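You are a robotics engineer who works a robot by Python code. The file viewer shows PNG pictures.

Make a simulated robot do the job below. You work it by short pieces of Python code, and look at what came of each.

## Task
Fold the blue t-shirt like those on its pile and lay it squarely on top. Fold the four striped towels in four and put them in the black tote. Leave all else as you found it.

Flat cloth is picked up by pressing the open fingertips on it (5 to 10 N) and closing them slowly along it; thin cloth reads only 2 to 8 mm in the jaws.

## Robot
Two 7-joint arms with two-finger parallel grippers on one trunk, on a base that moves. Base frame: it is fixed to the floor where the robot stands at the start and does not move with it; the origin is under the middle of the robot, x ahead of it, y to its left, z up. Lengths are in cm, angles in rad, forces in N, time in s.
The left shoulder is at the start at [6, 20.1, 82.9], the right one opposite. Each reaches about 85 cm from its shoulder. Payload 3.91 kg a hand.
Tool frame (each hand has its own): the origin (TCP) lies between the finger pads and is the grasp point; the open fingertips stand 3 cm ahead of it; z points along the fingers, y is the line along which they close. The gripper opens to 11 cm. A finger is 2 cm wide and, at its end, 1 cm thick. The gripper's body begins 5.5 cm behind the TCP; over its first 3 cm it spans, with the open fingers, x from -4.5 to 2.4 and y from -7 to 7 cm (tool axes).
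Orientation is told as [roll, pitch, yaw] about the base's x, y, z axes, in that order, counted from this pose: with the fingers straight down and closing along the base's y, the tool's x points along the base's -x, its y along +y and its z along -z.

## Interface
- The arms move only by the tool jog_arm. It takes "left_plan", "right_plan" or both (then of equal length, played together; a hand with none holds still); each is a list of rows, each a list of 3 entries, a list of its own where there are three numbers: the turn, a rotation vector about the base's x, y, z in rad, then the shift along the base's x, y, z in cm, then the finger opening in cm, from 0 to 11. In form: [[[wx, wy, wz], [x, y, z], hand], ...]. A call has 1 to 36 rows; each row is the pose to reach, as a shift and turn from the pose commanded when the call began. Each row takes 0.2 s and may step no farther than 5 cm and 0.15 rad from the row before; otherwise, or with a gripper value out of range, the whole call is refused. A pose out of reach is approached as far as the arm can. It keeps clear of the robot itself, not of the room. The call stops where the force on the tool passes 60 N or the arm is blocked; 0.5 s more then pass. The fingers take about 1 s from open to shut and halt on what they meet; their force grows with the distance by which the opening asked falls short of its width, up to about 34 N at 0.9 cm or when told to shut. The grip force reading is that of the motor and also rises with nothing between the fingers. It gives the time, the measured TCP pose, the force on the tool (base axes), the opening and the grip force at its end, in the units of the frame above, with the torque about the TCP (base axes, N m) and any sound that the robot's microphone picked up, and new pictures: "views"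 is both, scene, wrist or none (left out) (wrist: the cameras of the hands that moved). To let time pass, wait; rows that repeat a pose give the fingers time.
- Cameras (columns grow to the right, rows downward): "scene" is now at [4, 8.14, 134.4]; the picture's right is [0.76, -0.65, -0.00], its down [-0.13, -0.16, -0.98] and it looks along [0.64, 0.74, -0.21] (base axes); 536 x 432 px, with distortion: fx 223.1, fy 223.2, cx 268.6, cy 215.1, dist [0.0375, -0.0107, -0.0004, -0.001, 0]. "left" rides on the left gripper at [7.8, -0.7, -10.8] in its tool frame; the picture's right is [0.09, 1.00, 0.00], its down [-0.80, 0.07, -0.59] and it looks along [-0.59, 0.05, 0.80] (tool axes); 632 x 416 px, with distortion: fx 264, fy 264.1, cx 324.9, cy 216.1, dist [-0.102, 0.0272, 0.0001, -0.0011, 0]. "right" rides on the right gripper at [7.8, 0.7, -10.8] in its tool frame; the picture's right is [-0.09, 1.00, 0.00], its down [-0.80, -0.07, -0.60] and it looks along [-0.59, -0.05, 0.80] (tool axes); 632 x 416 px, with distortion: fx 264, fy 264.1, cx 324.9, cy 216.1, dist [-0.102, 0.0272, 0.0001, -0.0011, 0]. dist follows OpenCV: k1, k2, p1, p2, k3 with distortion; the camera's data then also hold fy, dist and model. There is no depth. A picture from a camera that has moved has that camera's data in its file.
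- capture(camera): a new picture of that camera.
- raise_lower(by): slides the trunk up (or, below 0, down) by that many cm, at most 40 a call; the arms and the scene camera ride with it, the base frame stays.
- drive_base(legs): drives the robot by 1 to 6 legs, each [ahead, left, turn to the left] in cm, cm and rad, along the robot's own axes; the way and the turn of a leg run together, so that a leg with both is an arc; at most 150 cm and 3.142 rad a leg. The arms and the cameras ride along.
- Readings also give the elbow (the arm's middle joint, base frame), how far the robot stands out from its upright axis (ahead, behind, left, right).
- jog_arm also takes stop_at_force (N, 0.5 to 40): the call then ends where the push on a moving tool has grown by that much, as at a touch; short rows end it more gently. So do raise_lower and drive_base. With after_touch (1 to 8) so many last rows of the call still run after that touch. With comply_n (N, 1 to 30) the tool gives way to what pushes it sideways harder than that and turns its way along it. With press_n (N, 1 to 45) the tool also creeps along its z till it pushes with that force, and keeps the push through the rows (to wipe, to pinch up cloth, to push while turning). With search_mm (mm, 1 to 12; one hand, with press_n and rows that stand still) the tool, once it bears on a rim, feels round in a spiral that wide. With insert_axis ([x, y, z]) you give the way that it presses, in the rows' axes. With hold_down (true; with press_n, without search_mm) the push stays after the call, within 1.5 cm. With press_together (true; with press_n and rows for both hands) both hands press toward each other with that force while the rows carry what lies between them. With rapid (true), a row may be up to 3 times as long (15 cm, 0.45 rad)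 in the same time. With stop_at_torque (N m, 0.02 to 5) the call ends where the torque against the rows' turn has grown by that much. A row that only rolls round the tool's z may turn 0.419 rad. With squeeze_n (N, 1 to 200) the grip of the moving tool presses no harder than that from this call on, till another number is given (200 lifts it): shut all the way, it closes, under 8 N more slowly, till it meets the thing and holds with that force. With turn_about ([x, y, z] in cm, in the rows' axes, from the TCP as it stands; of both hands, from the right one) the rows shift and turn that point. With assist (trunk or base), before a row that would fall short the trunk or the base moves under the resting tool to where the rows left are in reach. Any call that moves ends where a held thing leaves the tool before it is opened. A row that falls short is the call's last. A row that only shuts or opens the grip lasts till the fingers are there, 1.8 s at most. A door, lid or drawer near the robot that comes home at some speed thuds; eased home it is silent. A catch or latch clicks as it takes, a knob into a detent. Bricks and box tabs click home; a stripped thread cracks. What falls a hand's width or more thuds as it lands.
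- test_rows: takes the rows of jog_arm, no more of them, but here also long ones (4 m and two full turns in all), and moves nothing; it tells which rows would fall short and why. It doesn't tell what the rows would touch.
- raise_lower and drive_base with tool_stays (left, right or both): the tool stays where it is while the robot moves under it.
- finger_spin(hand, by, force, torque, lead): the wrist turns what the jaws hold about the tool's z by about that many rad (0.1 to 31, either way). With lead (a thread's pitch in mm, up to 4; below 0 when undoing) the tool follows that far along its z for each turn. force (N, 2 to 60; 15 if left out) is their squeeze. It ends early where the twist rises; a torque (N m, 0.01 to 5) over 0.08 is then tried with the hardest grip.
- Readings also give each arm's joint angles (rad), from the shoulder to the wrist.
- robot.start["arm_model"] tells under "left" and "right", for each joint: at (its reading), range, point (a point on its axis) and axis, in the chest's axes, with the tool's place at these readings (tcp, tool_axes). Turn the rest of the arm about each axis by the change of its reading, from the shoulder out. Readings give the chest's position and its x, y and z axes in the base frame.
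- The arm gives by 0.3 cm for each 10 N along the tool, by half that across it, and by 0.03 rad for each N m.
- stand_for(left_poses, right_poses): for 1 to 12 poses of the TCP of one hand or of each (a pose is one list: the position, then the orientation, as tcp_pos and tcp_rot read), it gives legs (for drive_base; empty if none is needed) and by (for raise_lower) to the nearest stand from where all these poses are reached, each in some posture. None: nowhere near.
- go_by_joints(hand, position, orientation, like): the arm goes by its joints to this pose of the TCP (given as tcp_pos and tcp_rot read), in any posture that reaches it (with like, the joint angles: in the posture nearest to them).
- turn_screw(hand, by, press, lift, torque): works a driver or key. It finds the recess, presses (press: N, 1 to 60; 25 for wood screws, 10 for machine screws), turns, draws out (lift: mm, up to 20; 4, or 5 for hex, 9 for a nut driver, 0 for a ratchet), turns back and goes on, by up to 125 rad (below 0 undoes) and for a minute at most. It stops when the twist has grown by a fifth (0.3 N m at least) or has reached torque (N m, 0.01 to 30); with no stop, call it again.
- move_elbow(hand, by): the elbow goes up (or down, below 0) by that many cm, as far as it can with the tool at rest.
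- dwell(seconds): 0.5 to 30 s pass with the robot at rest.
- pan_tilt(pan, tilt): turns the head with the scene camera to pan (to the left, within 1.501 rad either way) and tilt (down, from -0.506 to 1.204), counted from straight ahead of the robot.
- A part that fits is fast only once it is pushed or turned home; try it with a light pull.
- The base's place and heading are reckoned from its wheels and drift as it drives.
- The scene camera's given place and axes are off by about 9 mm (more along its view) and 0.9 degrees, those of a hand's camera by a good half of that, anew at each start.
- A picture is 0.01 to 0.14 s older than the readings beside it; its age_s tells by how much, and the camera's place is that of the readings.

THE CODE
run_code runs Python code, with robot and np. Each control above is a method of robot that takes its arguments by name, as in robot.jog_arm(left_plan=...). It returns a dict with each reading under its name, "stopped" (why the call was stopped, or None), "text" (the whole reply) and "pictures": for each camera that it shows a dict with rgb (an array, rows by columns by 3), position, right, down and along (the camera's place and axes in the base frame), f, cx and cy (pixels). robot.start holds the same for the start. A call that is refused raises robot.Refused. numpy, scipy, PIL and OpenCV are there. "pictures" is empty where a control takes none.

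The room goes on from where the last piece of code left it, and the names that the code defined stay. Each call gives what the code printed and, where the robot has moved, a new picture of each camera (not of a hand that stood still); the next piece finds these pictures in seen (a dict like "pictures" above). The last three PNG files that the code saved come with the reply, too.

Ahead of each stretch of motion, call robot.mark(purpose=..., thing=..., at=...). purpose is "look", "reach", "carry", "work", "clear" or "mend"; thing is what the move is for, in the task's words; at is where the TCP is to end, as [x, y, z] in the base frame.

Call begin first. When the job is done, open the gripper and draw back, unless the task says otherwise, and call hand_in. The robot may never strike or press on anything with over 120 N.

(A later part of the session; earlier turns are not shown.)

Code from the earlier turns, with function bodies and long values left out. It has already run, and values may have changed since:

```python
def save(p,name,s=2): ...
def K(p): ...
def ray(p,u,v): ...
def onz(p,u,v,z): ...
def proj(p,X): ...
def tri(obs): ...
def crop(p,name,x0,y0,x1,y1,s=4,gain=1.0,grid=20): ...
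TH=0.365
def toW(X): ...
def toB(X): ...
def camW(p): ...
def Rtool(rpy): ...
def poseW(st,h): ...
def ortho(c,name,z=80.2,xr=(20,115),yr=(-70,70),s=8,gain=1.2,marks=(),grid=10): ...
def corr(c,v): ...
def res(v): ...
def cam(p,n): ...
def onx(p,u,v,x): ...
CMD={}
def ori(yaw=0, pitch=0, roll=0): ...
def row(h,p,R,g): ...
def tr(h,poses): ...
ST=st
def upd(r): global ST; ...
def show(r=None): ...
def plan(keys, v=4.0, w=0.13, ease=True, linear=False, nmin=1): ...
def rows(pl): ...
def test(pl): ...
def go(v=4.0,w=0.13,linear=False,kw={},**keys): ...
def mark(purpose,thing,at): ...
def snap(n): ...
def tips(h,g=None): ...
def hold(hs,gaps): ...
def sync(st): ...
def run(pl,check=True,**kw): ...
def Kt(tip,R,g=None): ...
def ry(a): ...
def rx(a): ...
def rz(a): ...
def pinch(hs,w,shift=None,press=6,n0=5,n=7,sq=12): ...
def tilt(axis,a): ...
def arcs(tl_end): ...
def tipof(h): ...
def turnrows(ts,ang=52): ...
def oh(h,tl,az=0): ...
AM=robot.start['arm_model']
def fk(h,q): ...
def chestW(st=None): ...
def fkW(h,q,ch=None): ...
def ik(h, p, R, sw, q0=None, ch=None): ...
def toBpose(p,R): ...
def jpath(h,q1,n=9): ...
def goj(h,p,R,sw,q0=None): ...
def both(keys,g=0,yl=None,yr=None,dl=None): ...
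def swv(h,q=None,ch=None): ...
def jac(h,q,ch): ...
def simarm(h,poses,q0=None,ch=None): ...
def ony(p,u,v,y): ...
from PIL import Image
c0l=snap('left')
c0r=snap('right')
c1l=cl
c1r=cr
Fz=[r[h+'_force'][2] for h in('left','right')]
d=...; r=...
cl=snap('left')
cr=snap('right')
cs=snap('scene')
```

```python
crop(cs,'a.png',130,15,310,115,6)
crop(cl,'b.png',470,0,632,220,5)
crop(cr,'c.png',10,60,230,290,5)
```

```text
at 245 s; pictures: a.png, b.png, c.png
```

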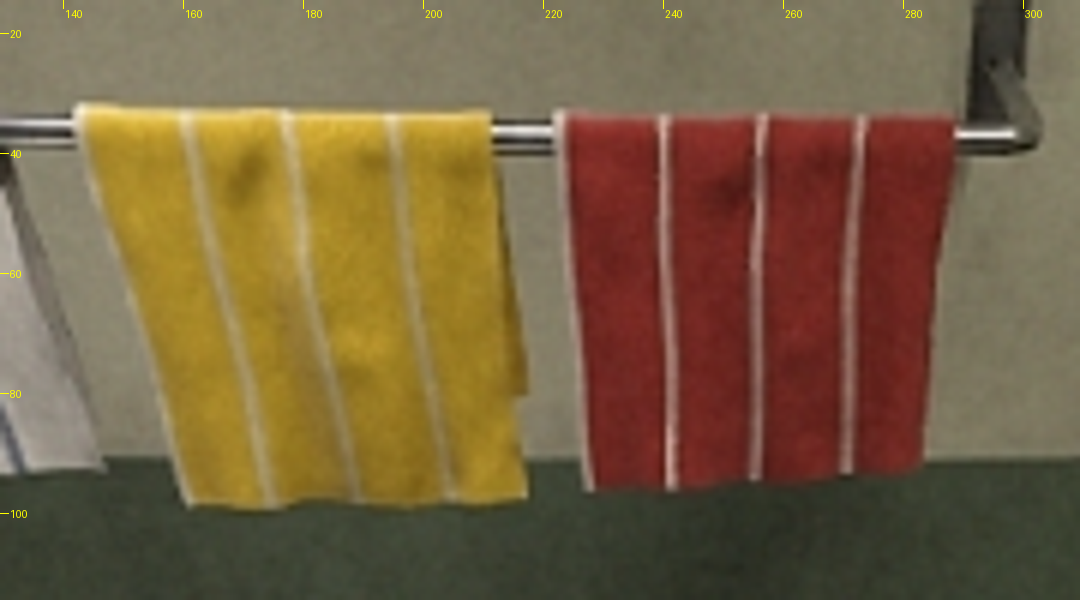

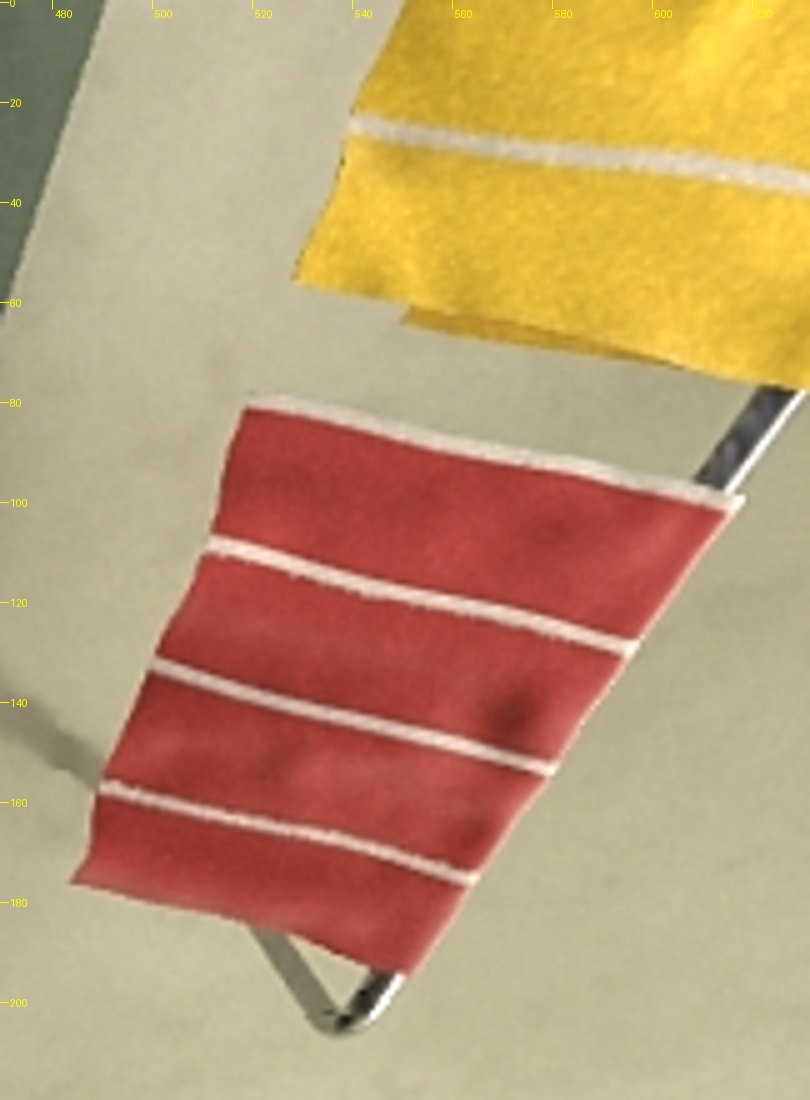

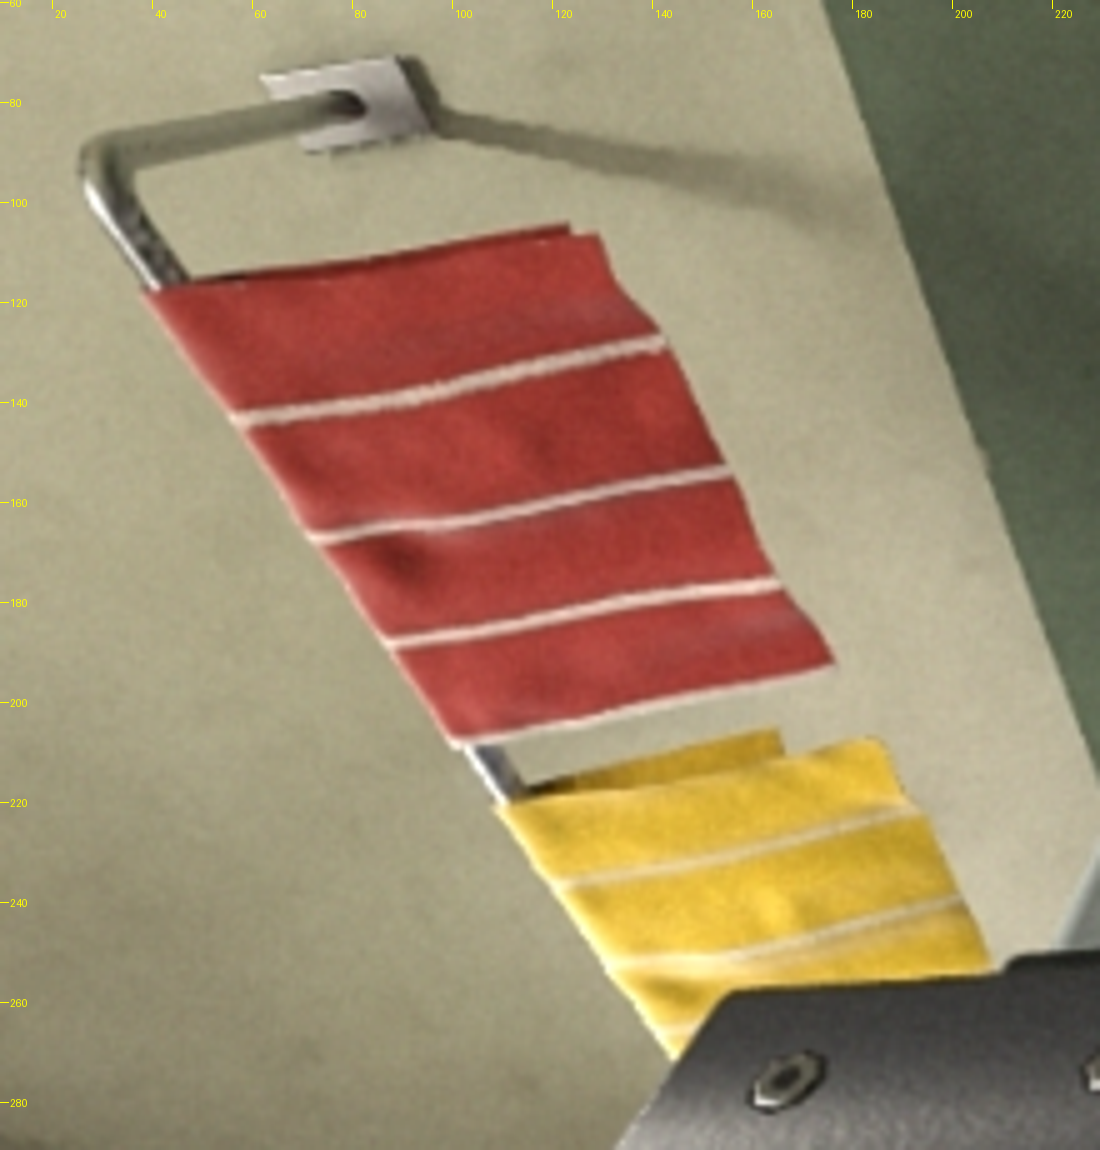

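```python
def px(x0,y0,s,u,v): return (x0+u/s-0.5,y0+v/s-0.5)
S=lambda u,v:(cs,*px(130,15,6,u,v));L=lambda u,v:(cl,*px(470,0,5,u,v));Rr=lambda u,v:(cr,*px(10,60,5,u,v))
for n,o in dict(hemL=[S(586,491),L(248,394),Rr(838,673)],s1=[S(671,490),L(208,543),Rr(781,583)],s2=[S(755,481),L(151,663),Rr(735,470)],s3=[S(846,473),L(100,787),Rr(667,341)],hemR=[S(922,468),L(70,882),Rr(599,235)],topL=[S(555,112),L(745,496),Rr(455,752)],topR=[S(955,114),L(412,975),Rr(141,292)],yR=[S(527,497),L(294,281),Rr(882,737)],yRb=[S(526,394),L(402,322),Rr(778,729)]).items():
    X,e=tri(o);print(n,X.round(1),np.round(e,2))
for x in(84,85,86,87):print(onx(*Rr(569,222),x).round(1))
print(AM['left']);print(AM['right']['range'])
print(ST['text'])
```

```text
hemL [ 84.5 -30.  115.8] [0.32 0.52 0.62]
s1 [ 83.5 -36.  116.3] [0.25 0.37 0.49]
s2 [ 84.6 -41.9 116.5] [0.19 0.32 0.41]
s3 [ 84.9 -48.3 116.9] [0.22 0.4  0.5 ]
hemR [ 84.4 -53.5 117.4] [0.09 0.48 0.55]
topL [ 84.9 -30.7 136.3] [0.08 0.55 0.49]
topR [ 85.3 -54.5 136.3] [0.22 0.59 0.53]
yR [ 84.4 -25.7 115.4] [0.23 0.26 0.34]
yRb [ 86.6 -26.5 121.1] [0.35 0.42 0.49]
[ 84.  -54.4 118.8]
[ 85.  -54.3 119.2]
[ 86.  -54.2 119.6]
[ 87. -54. 120.]
{'at': [0.28501, -0.08814, -0.01815, 1.35874, -0.34156, 1.75406, -0.38589], 'range': [[-2.25147, 2.25147], [-1.46608, 2.05949], [-2.56563, 2.56563], [0.03491, 2.6529], [-2.86234, 2.86234], [-2.00713, 2.00713], [-3.00197, 3.00197]], 'point': [[5.94, 14.57, -15.08], [5.92, 20.07, 0.04], [5.06, 23.29, 9.62], [3.04, 30.8, 31.97], [12.14, 34.49, 33.77], [31.47, 42.33, 37.61], [31.46, 42.34, 30.61]], 'axis': [[-0.0009, 0.3421, 0.9397], [-0.2808, 0.9018, -0.3286], [0.0854, -0.3175, -0.9444], [-0.2982, 0.8963, -0.3283], [-0.9115, -0.3695, -0.1809], [-0.3759, 0.9267, 0.0012], [0.0017, -0.0006, 1.0]], 'slides': [False,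 False, False, False, False, False, False], 'tcp': [31.44, 42.34, 17.11], 'tool_axes': [[-1.0, 0.0006, 0.0017], [0.0006, 1.0, 0.0006], [-0.0017, 0.0006, -1.0]]}
[[-2.25147, 2.25147], [-1.46608, 2.05949], [-2.56563, 2.56563], [0.03491, 2.6529], [-2.86234, 2.86234], [-2.00713, 2.00713], [-3.00197, 3.00197]]
time: 244.6
left_tcp_pos: [-0.66, 61.66, 88.66]
left_tcp_rot: [1.299, 0.002, -1.206]
left_force: [0.7, -0.2, 0.0]
left_wrist_torque: [-0.02, 0.03, 0.05]
left_finger_gap: 5.54
left_grip_force: 0.0
left_joint angles: [-0.326, 1.285, -0.234, 2.178, 0.293, -1.548, -1.62]
left_elbow: [-12.7, 58.6, 124.5]
right_tcp_pos: [6.89, 41.22, 88.68]
right_tcp_rot: [-1.29, 0.0, 1.936]
right_force: [0.3, -0.2, 0.7]
right_wrist_torque: [-0.05, 0.07, 0.01]
right_finger_gap: 5.54
right_grip_force: 0.2
right_joint angles: [-0.654, 1.382, -0.443, 2.152, 0.436, -1.398, -1.365]
right_elbow: [-11.0, 41.1, 124.8]
left joints allow a turn about the tool's z of: [0.524, -6.283]
right joints allow a turn about the tool's z of: [6.283, -0.698]
trunk travel left (down, up): [-56.3, 2.7]
robot x, y, heading: [-42.35, 33.21, 0.345]
stands out: [53.0, 29.0, 29.0, 30.0]
chest position: [-42.36, 33.39, 111.92]
chest axes: [[0.9406, 0.3394, -0.0021], [-0.3394, 0.9406, -0.0002], [0.0019, 0.0009, 1.0]]
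head pan, tilt: [-0.002, 0.852]
stops so far: 1
at 245 s; pictures: none, as the robot has not moved
```

```python
def ol(h,tl,az=0,lean=20):
    return rz(az)@ry(-tl)@rx(-lean if h=='left' else lean)@ori(-90 if h=='left' else 90)
print(ol('left',0)[:,2],ol('right',0)[:,2],ol('left',140)[:,2])
def baseW(st=None):
    b=(st or ST)['robot x, y, heading'];p=toW([b[0],b[1],0]);return np.array([p[0],p[1],np.degrees(b[2]-TH)])
def virt(k,bv,bc=None):
    bc=baseW() if bc is None else bc;Q=rz(bc[2]-bv[2])
    p,R,g=k;return (Q@(np.array(p)-[bv[0],bv[1],0])+[bc[0],bc[1],0],Q@R,g)
def pair(c,w,tl,az=0,g=0,lean=20,dz=0):
    # c: middle of the two tips, w: their distance, az: azimuth of the hands' forward direction
    c=np.array(c,float);l=rz(az)@np.array([0,1.,0])
    return dict(left=Kt(c+l*w/2+[0,0,dz/2],ol('left',tl,az,lean),g),right=Kt(c-l*w/2-[0,0,dz/2],ol('right',tl,az,lean),g))
def seq(*ps): return {h:[p[h] for p in ps] for h in ps[0]}
def vtest(stages):
    pl={'left':[],'right':[]}
    for bv,s in stages:
        for h in pl: pl[h]+=[virt(k,bv) for k in s[h]]
    return robot.test_rows(**rows(pl))['text']
def ikrep(bv,s,sw=20):
    for h in s:
        q=None
        for k in s[h]:
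            p,R,g=virt(k,bv);q,c=ik(h,p,R,sw,q);print(h,k[0].round(0),q.round(2),round(c,3))
A=((6,-42,0),seq(pair([62,-42,104],21,100,g=5),pair([80,-42,113],21,135,g=5),pair([84.4,-42,118.6],21,140,g=5),pair([78,-42,122],21,115),pair([66,-42,126],21,70),pair([56,-42,127],21,30)))
print(vtest([A]));ikrep(*A)
```

```text
[ 0.         -0.34202014 -0.93969262] [ 0.          0.34202014 -0.93969262] [ 0.60402277 -0.34202014  0.71984631]
every row is in reach
left [ 59. -30. 104.] [ 0.05  0.95 -0.03  2.16 -0.46 -1.6  -1.92] 0.0
left [ 78. -30. 111.] [ 0.06  1.28 -0.01  1.16 -0.62 -1.56 -1.8 ] 0.0
left [ 83. -30. 116.] [ 0.03  1.34 -0.01  0.85 -0.63 -1.42 -1.7 ] 0.0
left [ 75. -30. 121.] [-0.04  0.82  0.    1.57 -0.48 -1.15 -1.73] 0.0
left [ 63. -30. 127.] [-0.49  0.19 -0.25  1.83 -0.92 -0.02 -0.84] 0.0
left [ 55. -30. 129.] [-0.93  0.16 -0.63  1.5  -0.02  1.03 -1.42] 0.0
right [ 59. -54. 104.] [ 0.06  0.95 -0.03  2.16 -0.47 -1.6  -1.92] 0.0
right [ 78. -54. 111.] [ 0.06  1.28 -0.01  1.16 -0.62 -1.56 -1.8 ] 0.0
right [ 83. -54. 116.] [ 0.03  1.33 -0.01  0.86 -0.63 -1.42 -1.7 ] 0.0
right [ 75. -54. 121.] [-0.04  0.82 -0.    1.57 -0.48 -1.16 -1.73] 0.0
right [ 63. -54. 127.] [-0.5   0.19 -0.27  1.83 -1.11 -0.03 -0.65] 0.0
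right [ 55. -54. 129.] [-0.95  0.16 -0.66  1.5  -0.01  1.03 -1.43] 0.0
at 245 s; pictures: scene
```

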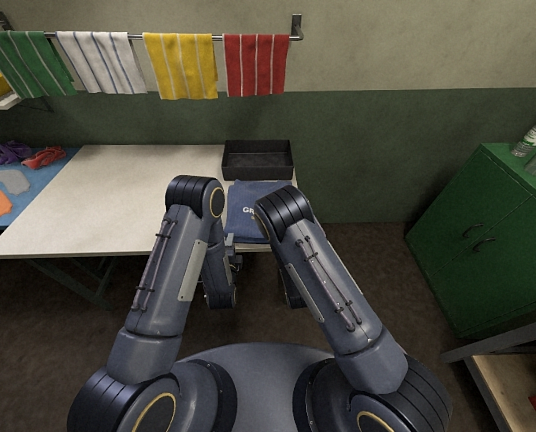

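```python
def segd(a0,a1,b0,b1):
    t=np.linspace(0,1,9)[:,None];A=a0+(a1-a0)*t;B=b0+(b1-b0)*t
    return np.linalg.norm(A[:,None]-B[None],axis=2).min()
def evalpose(bv,s,sw=25):
    out=[];Q={'left':None,'right':None};bc=baseW()
    for i in range(len(s['left'])):
        P={};cost=0;m=9;ch=99
        for h in('left','right'):
            p,R,g=virt(s[h][i],bv);q,c=ik(h,p,R,sw,Q[h] if Q[h] is not None else [-0.4,0.5,-0.3,1.6,0,0.8,-1.5 if h=='left' else -1.5]);Q[h]=q;cost+=c
            rg=np.array(AM[h]['range']);m=min(m,np.minimum(q-rg[:,0],rg[:,1]-q).min())
            tc,_,pts=fkW(h,q);P[h]=[pts[1],pts[3],pts[5],tc]
            for x in (pts[5],(pts[5]+tc)/2):
                l=rz(-bc[2])@(x-[bc[0],bc[1],0]);d=np.hypot(max(np.hypot(l[0],l[1]*0.85)-20.5,0),max(l[2]-97,0));ch=min(ch,d)
        d=min(segd(P['left'][a],P['left'][a+1],P['right'][b],P['right'][b+1]) for a in range(3) for b in range(3))
        out.append((cost,m,d,ch))
    o=np.array(out);return o[:,0].max().round(2),o[:,1].min().round(2),o[:,2].min().round(1),o[:,3].min().round(1)
def lay(Y0,az=-90,tf=45):
    s=np.sign(az);Xc=40.4
    return seq(pair([Xc,Y0-4*s,119],21,0,az),pair([Xc,Y0+10*s,108],21,0,az),pair([Xc,Y0+26*s,94],21,0,az),pair([Xc,Y0+14*s,92],21,20,az),pair([Xc,Y0+2*s,83],21,tf,az))
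res=[]
for th in(-30,-45,-60,-75):
    for xb in(-5,3,11,19):
        for dy in(8,16,24,32):
            e=evalpose((xb,dy,th),lay(0))
            if e[0]<0.1 and e[3]>5: print(th,xb,dy,e)
```

```text
at 245 s; pictures: none, as the robot has not moved
```

```python
for th,xb,dy in [(-45,3,16),(-45,3,24),(-60,11,24),(-60,11,32),(-75,19,24),(-75,19,32),(-30,3,16)]:
    print(th,xb,dy,evalpose((xb,dy,th),lay(0)))
ikrep((11,26,-60),lay(0),25)
```

```text
-45 3 16 (np.float64(12.15), np.float64(0.0), np.float64(16.8), np.float64(1.6))
-45 3 24 (np.float64(12.2), np.float64(0.0), np.float64(21.2), np.float64(1.8))
-60 11 24 (np.float64(11.9), np.float64(0.0), np.float64(21.1), np.float64(1.6))
-60 11 32 (np.float64(10.44), np.float64(0.0), np.float64(22.1), np.float64(1.8))
-75 19 24 (np.float64(0.0), np.float64(0.28), np.float64(21.4), np.float64(0.0))
-75 19 32 (np.float64(0.0), np.float64(0.32), np.float64(23.1), np.float64(1.6))
-30 3 16 (np.float64(10.56), np.float64(0.0), np.float64(21.2), np.float64(1.6))
left [ 52.   4. 122.] [-0.04  0.18 -0.03  1.47 -0.04  1.67 -2.06] 0.0
left [ 52. -10. 111.] [-0.    0.62  0.1   1.26 -0.09  1.44 -1.95] 0.0
left [ 52. -26.  97.] [-0.07  1.32  0.09  0.45 -0.11  1.55 -1.95] 0.0
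left [ 52. -13.  95.] [ 0.18  0.78  0.13  1.55  0.07  0.71 -2.32] 0.0
left [52. -0. 85.] [ 1.03  0.93  0.62  2.    0.04  0.2  -3.  ] 11.676
right [ 29.   4. 122.] [-0.29  0.17  0.77  1.85 -0.32  1.14  0.11] 0.0
right [ 29. -10. 111.] [-0.29  0.32  0.26  1.92 -0.29  0.81 -0.36] 0.0
right [ 29. -26.  97.] [-0.02  0.74  0.13  1.62 -0.25  0.63 -0.78] 0.0
right [ 29. -13.  95.] [-0.27  0.69  0.18  2.17 -1.77  0.47  0.91] 0.0
right [29. -0. 85.] [-0.83  1.35  0.17  2.23 -2.08  1.25  1.82] 0.0
at 245 s; pictures: none, as the robot has not moved
```

```python
LEAN=12
def lay(Y0,az=-90,tf=40):
    s=np.sign(az);Xc=40.4
    return seq(*[pair([Xc,Y0+dy*s,z],21,t,az,lean=LEAN) for dy,z,t in[(-2,119,25),(10,108,25),(24,95,25),(13,91,32),(2,83,tf)]])
for th in(-30,-45,-60,-75,-90):
    for xb in(-5,3,11,19):
        for dy in(16,24,32,40,48):
            e=evalpose((xb,dy,th),lay(0),sw=15)
            if e[0]<0.1 and e[3]>6: print(th,xb,dy,[float(x) for x in e])
```

```text
-60 19 40 [0.0, 0.06, 22.2, 7.9]
-75 19 40 [0.0, 0.37, 22.2, 8.2]
-75 19 48 [0.0, 0.34, 22.2, 15.6]
-90 19 40 [0.0, 0.02, 22.2, 8.1]
-90 19 48 [0.0, 0.49, 22.2, 15.5]
at 245 s; pictures: none, as the robot has not moved
```

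```python
import time
def lay(Y0,az=-90,tf=35,t0=15):
    s=np.sign(az);Xc=40.4
    return seq(*[pair([Xc,Y0+dy*s,z],21,t,az,lean=LEAN) for dy,z,t in[(-2,119,t0),(10,108,t0),(24,95,t0),(13,91,(t0+tf)/2),(2,83,tf)]])
pre=((0,0,0),seq(pair([58,0,105],21,80,lean=LEAN),pair([62,0,124],21,70,lean=LEAN),pair([48,0,125],21,20,lean=LEAN)))
t0=time.time()
for th in(0,-20,-35,-50,-65):
    print('heading',th)
    for xb in(-12,-6,0,6,12):
        line=''
        for dy in(0,8,16,24,32,40):
            t=vtest([pre,((xb,dy,th),lay(0))]);ok='every row is in reach' in t
            line+=' ok ' if ok else '  . '
        print('%4d'%xb,line)
    if time.time()-t0>200: break
print(t,time.time()-t0)
```

```text
heading 0
 -12   .   .   .   .   .   . 
  -6   .   .   .   .   .   . 
   0   .   .   .   .   .   . 
   6   .   .   .   .   .   . 
  12   .   .   .   .   .   . 
heading -20
 -12   .   .   .   .   .   . 
  -6   .   .   .   .   .   . 
   0   .   .   .   .   .   . 
   6   .   .   .   .   .   . 
  12   .   .   .   .   .   . 
heading -35
 -12   .   .   .   .   .   . 
  -6   .   .   .   .   .   . 
   0   .   .  ok   .   .   . 
   6   .   .   .  ok   .   . 
  12   .   .   .   .   .   . 
heading -50
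 -12   .   .   .   .   .   . 
  -6   .   .   .   .   .   . 
   0   .   .   .  ok   .   . 
   6   .   .   .  ok   .   . 
  12   .   .   .   .  ok   . 
heading -65
 -12   .   .   .   .   .   . 
  -6   .   .   .   .   .   . 
   0   .   .   .   .  ok   . 
   6   .   .   .   .  ok   . 
  12   .   .   .   .  ok   . 
left hand would fall short: row 6 (row 6: joint 4 at its end (1 is at the shoulder); short by 0.7 cm and 0.0 rad; another posture of the arm reaches the last pose; with assist the robot looks for a place from which the rows are in reach) 119.25355958938599
at 245 s; pictures: scene
```

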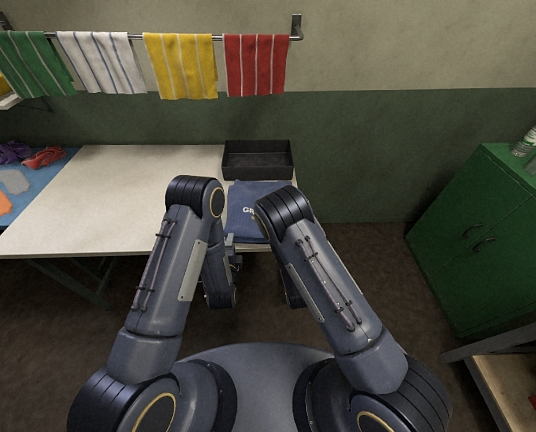

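```python
mark('reach','red striped towel',[82.5,-42,116.5])
b=baseW();print(b)
tgt=np.array([6,-42,0.])
def rel(k,bv): return virt(k,bv)   # pose as it must be now, to be k after the drive
def relp(p,bv): return {h:rel(p[h],bv) for h in p}
def legto(bv,b=None):
    b=baseW() if b is None else b
    d=rz(-b[2])@np.array([bv[0]-b[0],bv[1]-b[1],0]);a=np.radians(bv[2]-b[2])
    if abs(a)<1e-4: return [float(d[0]),float(d[1]),0.]
    V=np.array([[np.sin(a),-(1-np.cos(a))],[1-np.cos(a),np.sin(a)]])/a
    u=np.linalg.solve(V,d[:2]);return [float(u[0]),float(u[1]),float(a)]
s=seq(pair([30,-43.8,96],21.6,82,g=5.6,lean=4),relp(pair([65,-42,107],21,102,g=5.6,lean=LEAN),tgt),relp(pair([75,-42,113.5],20.8,125,g=5.6,lean=LEAN,dz=-1.3),tgt))
pl=plan(s,4.0,0.13);print(len(pl['left']),test(pl))
run(pl);show()
print(legto(tgt))
r=upd(robot.drive_base(legs=[legto(tgt)]));show()
cl=snap('left');cr=snap('right');cs=snap('scene')
Image.fromarray(np.hstack([cl['rgb'],cr['rgb']])).save('a.png')
Image.fromarray(cs['rgb']).resize((1072,864),Image.LANCZOS).save('s.png')
```

```text
[-22.07691644 -44.74745424  -1.14591559]
10 every row is in reach
left [ 44.71 -35.03 111.12] dir [ 0.79 -0.22  0.56] gap 5.54 grip 0.1 F [ 0.2 -0.8 -0.2] elb [ 14. -30. 127.] q [-0.316, 1.18, -0.438, 1.567, -0.075, -1.702, -1.607]
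right [ 44.36 -57.05 112.45] dir [0.81 0.19 0.56] gap 5.54 grip 0.1 F [ 0.5 -1.2  0.5] elb [ 12. -54. 127.] q [-0.518, 1.265, -0.75, 1.585, 0.161, -1.67, -1.368]
t 247.1 stopped None base [-22.1 -44.7] -0.02 chest z 111.92
[28.057882614385672, 3.024655855730425, 0.02000000000000002]
left [ 72.02 -30.82 111.26] dir [ 0.8  -0.21  0.56] gap 5.54 grip 0.0 F [ 0.2 -0.6  0.3] elb [ 41. -26. 128.] q [-0.318, 1.176, -0.438, 1.574, -0.075, -1.703, -1.607]
right [ 72.16 -52.79 112.58] dir [0.8  0.21 0.56] gap 5.54 grip 0.0 F [ 0.6 -1.1  0.6] elb [ 39. -50. 127.] q [-0.52, 1.264, -0.75, 1.592, 0.162, -1.672, -1.368]
t 249.1 stopped None base [  5.6 -41.6] 0.007 chest z 111.93
at 249 s; pictures: scene, right, left, a.png, s.png
```

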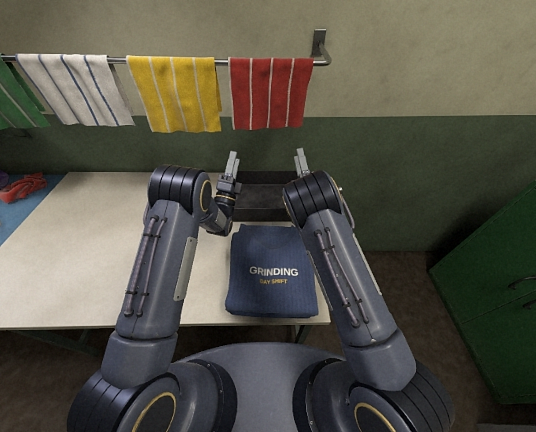

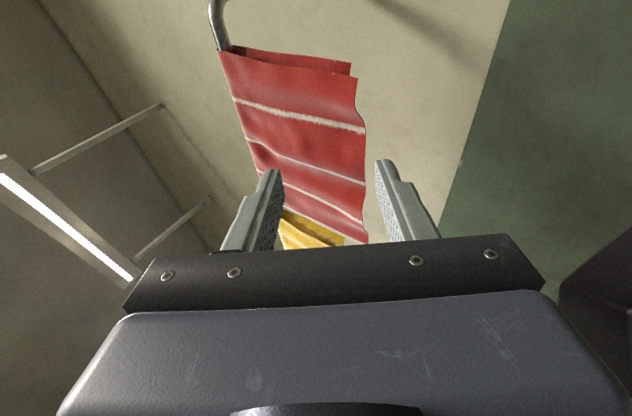

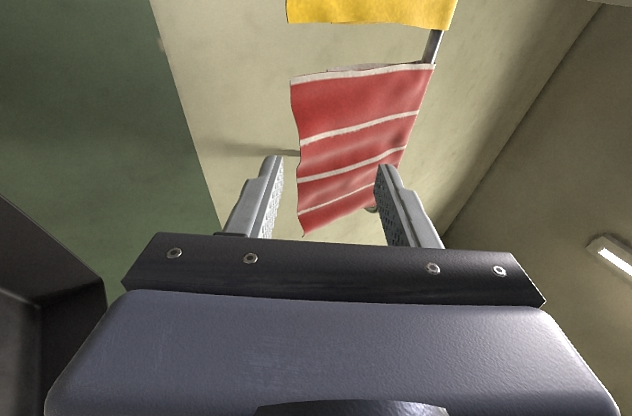

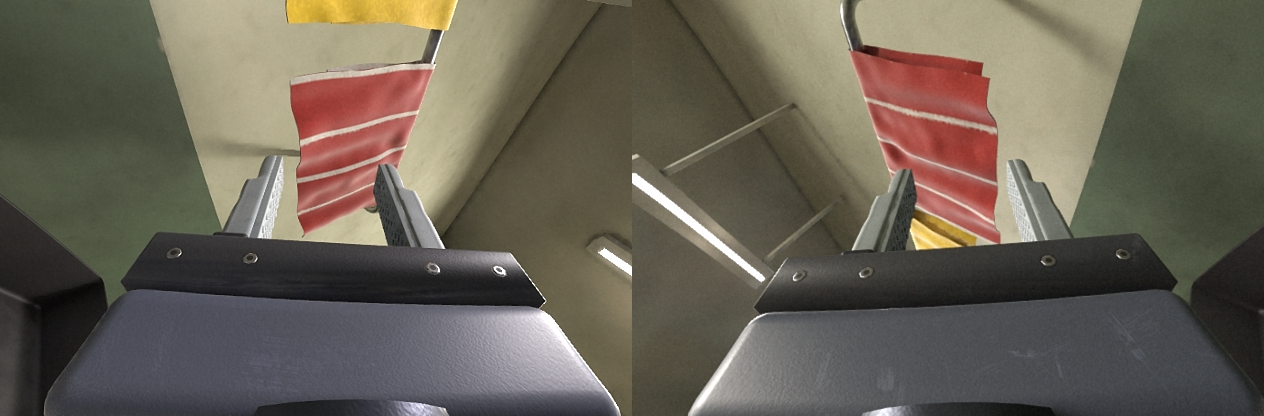

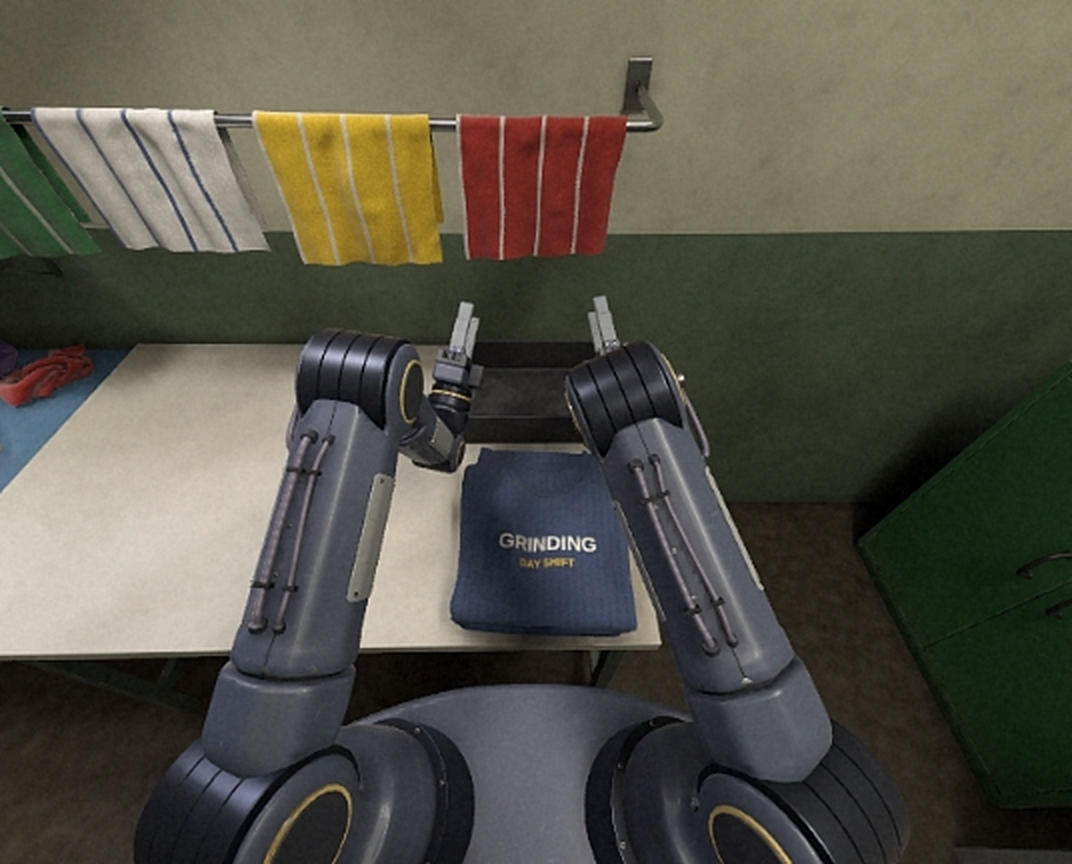

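```python
crop(cs,'a.png',215,50,325,140,8)
crop(cl,'b.png',270,40,450,250,5)
crop(cr,'c.png',210,30,390,260,5)
a=Image.open('b.png');b=Image.open('c.png');im=Image.new('RGB',(1800,1150));im.paste(a,(0,0));im.paste(b,(900,0));im.save('b.png')
ortho(cs,'o.png',z=84.5,xr=(25,80),yr=(-68,-18),s=14);
import os;os.remove('c.png')
```

```text
at 249 s; pictures: a.png, b.png, o.png
```

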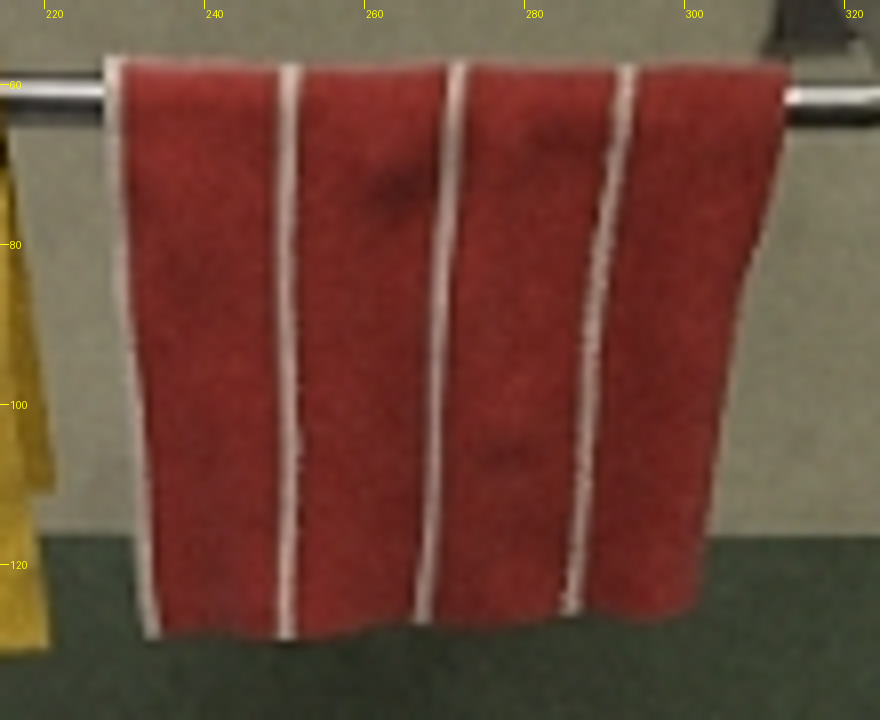

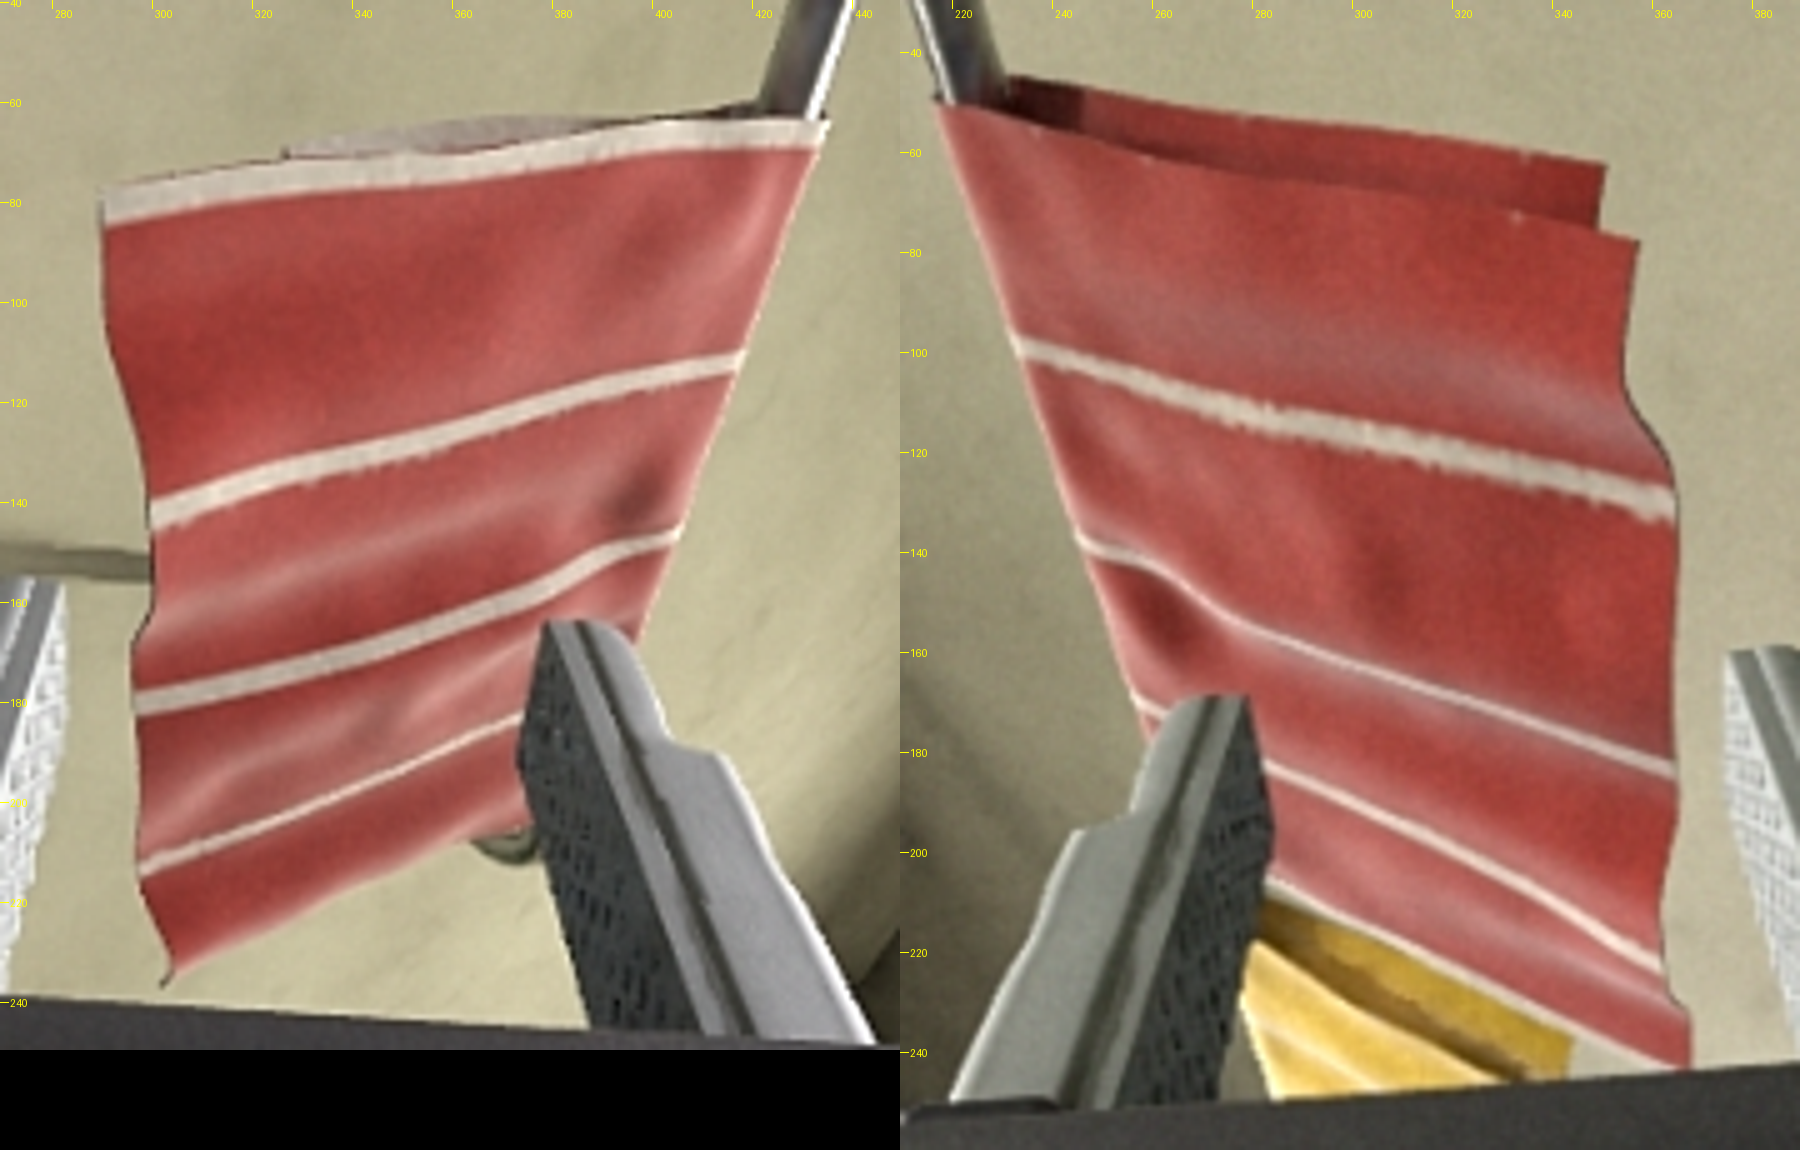

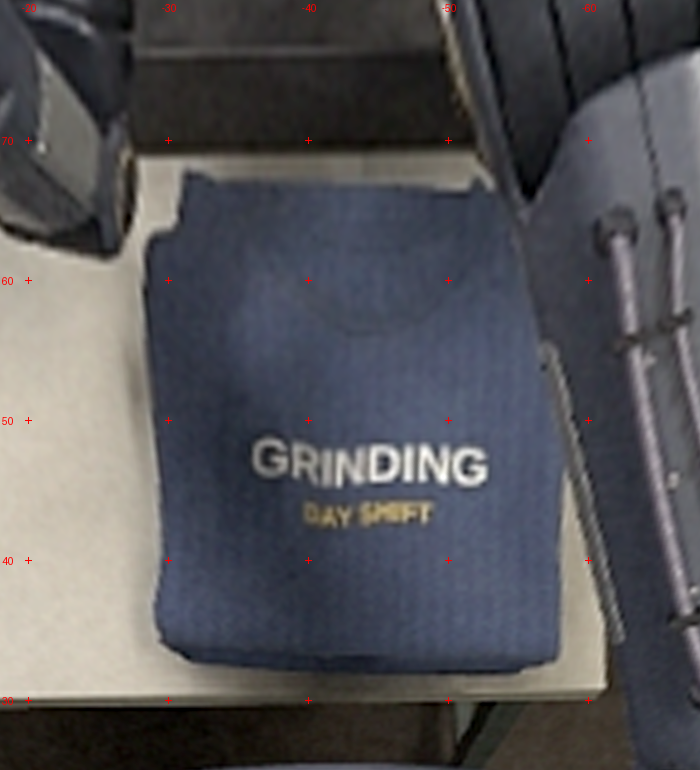

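```python
S=lambda u,v:(cs,*px(215,50,8,u,v));L=lambda u,v:(cl,*px(270,40,5,u,v));Rr=lambda u,v:(cr,*px(210,30,5,u-900,v))
for n,o in dict(hemL=[S(145,640),L(101,186)],s1=[S(287,640),L(152,515),Rr(1662,965)],s2=[S(422,624),L(134,703),Rr(1675,772)],s3=[S(570,615),L(139,869),Rr(1675,504)],hemR=[S(694,607),L(163,987),Rr(1640,241)]).items():
    X,e=tri(o);print(n,X.round(1),np.round(e,2))
for x in(84,85,86,87):print(onx(*Rr(1606,164),x).round(1),onx(*L(285,148),x).round(1))
for h in('left','right'):
    c=cl if h=='left' else cr
    print(h,proj(c,tips(h,5.54)).round(0).tolist())
```

```text
hemL [ 84.5 -29.8 115.9] [0.03 0.03]
s1 [ 84.  -36.2 116.7] [0.46 0.07 0.46]
s2 [ 85.  -42.  116.9] [0.41 0.12 0.44]
s3 [ 85.3 -48.5 117.3] [0.48 0.15 0.49]
hemR [ 84.8 -53.7 117.8] [0.37 0.16 0.37]
[ 84.  -55.5 118.1] [ 84.  -29.5 119.1]
[ 85.  -55.1 118.7] [ 85.  -29.9 119.9]
[ 86.  -54.8 119.3] [ 86.  -30.4 120.6]
[ 87.  -54.4 119.9] [ 87.  -30.8 121.3]
left [[282.0, 184.0], [266.0, 183.0], [372.0, 191.0], [387.0, 192.0], [282.0, 154.0], [265.0, 153.0], [378.0, 162.0], [395.0, 163.0]]
right [[286.0, 196.0], [271.0, 197.0], [374.0, 189.0], [390.0, 188.0], [281.0, 167.0], [264.0, 168.0], [375.0, 160.0], [392.0, 158.0]]
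at 249 s; pictures: none, as the robot has not moved
```

```python
def railkeys(TL,TR,tl=138,g=5.0):
    s={}
    for h,T in(('left',TL),('right',TR)):
        T=np.array(T,float);R=ol(h,tl,0,LEAN);d=np.array([np.sin(np.radians(tl)),0,-np.cos(np.radians(tl))])
        s[h]=[Kt(T-5*d,ol(h,tl-3,0,LEAN),g),Kt(T,R,g)]
    return s
r=go(**railkeys([84.4,-32.0,118.1],[84.8,-51.6,119.5]),v=3.0);show()
cl=snap('left');cr=snap('right')
Image.fromarray(np.hstack([cl['rgb'][:300,150:500],cr['rgb'][:300,150:500]])).resize((1750,750),Image.BICUBIC).save('a.png')
```

```text
left [ 82.64 -31.4  115.81] dir [ 0.66 -0.21  0.73] gap 4.93 grip 0.1 F [ 0.1 -0.6  0. ] elb [ 44. -26. 120.] q [-0.208, 1.395, -0.442, 0.887, -0.072, -1.48, -1.583]
right [ 82.97 -52.25 117.21] dir [0.66 0.21 0.73] gap 4.93 grip 0.2 F [ 0.7 -1.1  0.5] elb [ 43. -53. 120.] q [-0.323, 1.438, -0.752, 0.895, 0.197, -1.449, -1.447]
t 251.2 stopped None base [  5.5 -41.6] 0.007 chest z 111.92
at 251 s; pictures: scene, right, left, a.png
```

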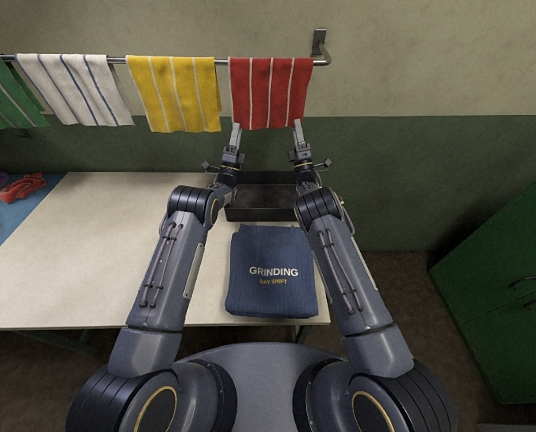

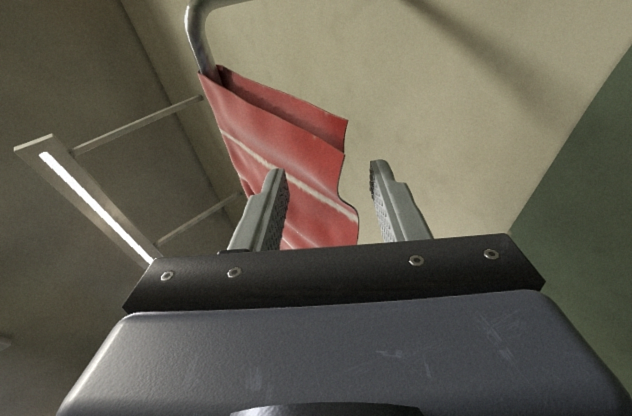

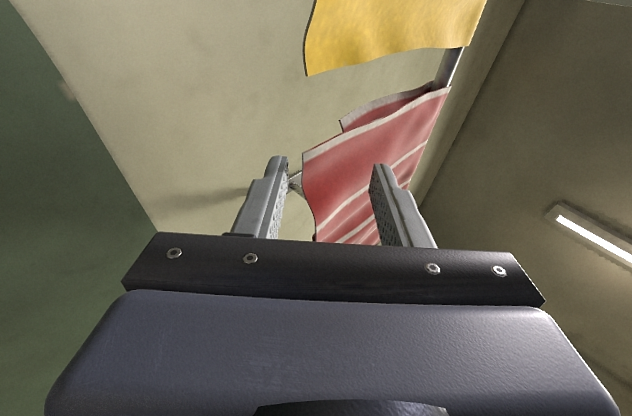

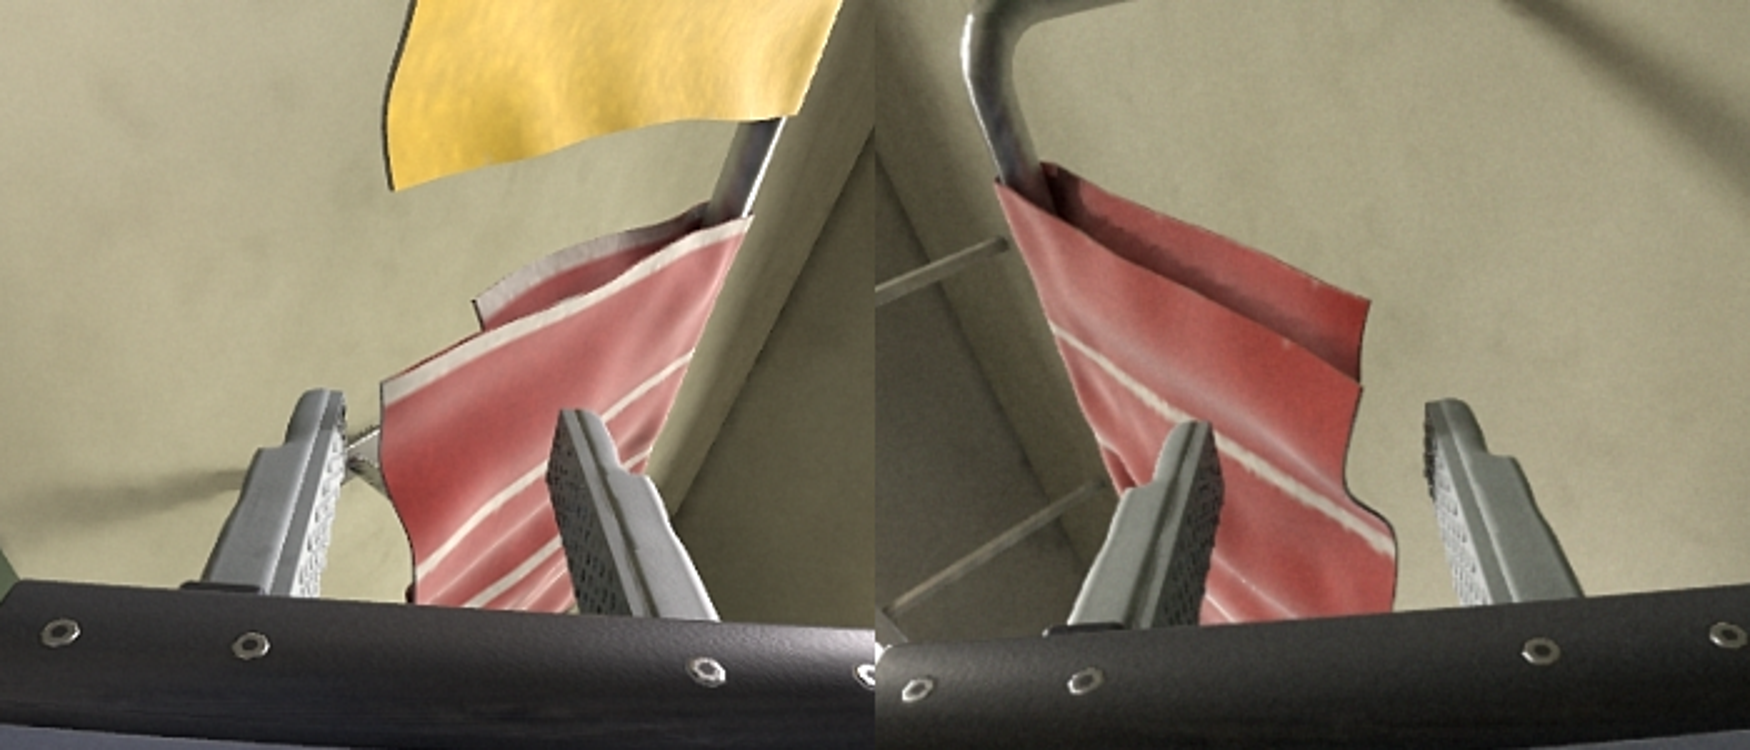

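```python
print(proj(cl,[84.5,-29.8,115.9]),proj(cr,[84.8,-53.7,117.8]))
for x in (84,84.5,85,85.5,86,87):
    print(x,onx(cl,302.5,152.5,x).round(1),onx(cr,344.5,153.5,x).round(1),'back',onx(cl,339,120,x).round(1),onx(cr,347.5,119.5,x).round(1))
```

```text
[[306.17331337 156.9744304 ]] [[344.92895588 161.68160399]]
84 [ 84.  -28.9 115.1] [ 84. -55. 117.] back [ 84.  -28.1 117.5] [ 84.  -56.7 116.8]
84.5 [ 84.5 -29.4 115.6] [ 84.5 -54.5 117.5] back [ 84.5 -28.6 118.1] [ 84.5 -56.4 117.2]
85 [ 85.  -29.9 116.1] [ 85. -54. 118.] back [ 85.  -29.  118.8] [ 85.  -56.  117.7]
85.5 [ 85.5 -30.4 116.6] [ 85.5 -53.5 118.5] back [ 85.5 -29.5 119.4] [ 85.5 -55.6 118.2]
86 [ 86.  -30.9 117.1] [ 86. -53. 119.] back [ 86.  -29.9 120.1] [ 86.  -55.3 118.7]
87 [ 87.  -31.9 118.1] [ 87. -52. 120.] back [ 87.  -30.8 121.4] [ 87.  -54.5 119.7]
at 251 s; pictures: none, as the robot has not moved
```

```python
def closeon(hs,shift=None,sq=16,n=5):
    pl={}
    for h in hs:
        p,R,g=CMD[h];s=np.array(shift[h],float) if shift else np.zeros(3)
        pl[h]=[(p+s*min(1,2*t),R,g*(1-t)) for t in np.linspace(1/n,1,n)]+[(p+s,R,0)]
    r=run(pl,check=False,squeeze_n=sq);show();return r
def wv(name='a.png'):
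    global cl,cr
    cl=snap('left');cr=snap('right')
    Image.fromarray(np.hstack([cl['rgb'][:300,150:500],cr['rgb'][:300,150:500]])).resize((1750,750),Image.BICUBIC).save(name)
closeon(['left','right'],dict(left=[0.2,0,0.1],right=[0.3,0,0.5]));wv()
```

```text
left [ 82.83 -31.36 115.91] dir [ 0.65 -0.21  0.73] gap 0.2 grip 16.8 F [ 0.2 -0.6  0. ] elb [ 44. -26. 120.] q [-0.206, 1.398, -0.445, 0.871, -0.075, -1.473, -1.583]
right [ 83.33 -52.24 117.7 ] dir [0.66 0.21 0.73] gap 0.2 grip 16.8 F [ 0.6 -1.1  0.7] elb [ 43. -54. 120.] q [-0.316, 1.438, -0.754, 0.869, 0.19, -1.431, -1.442]
t 259.0 stopped None base [  5.5 -41.6] 0.007 chest z 111.92
at 259 s; pictures: scene, right, left, a.png
```

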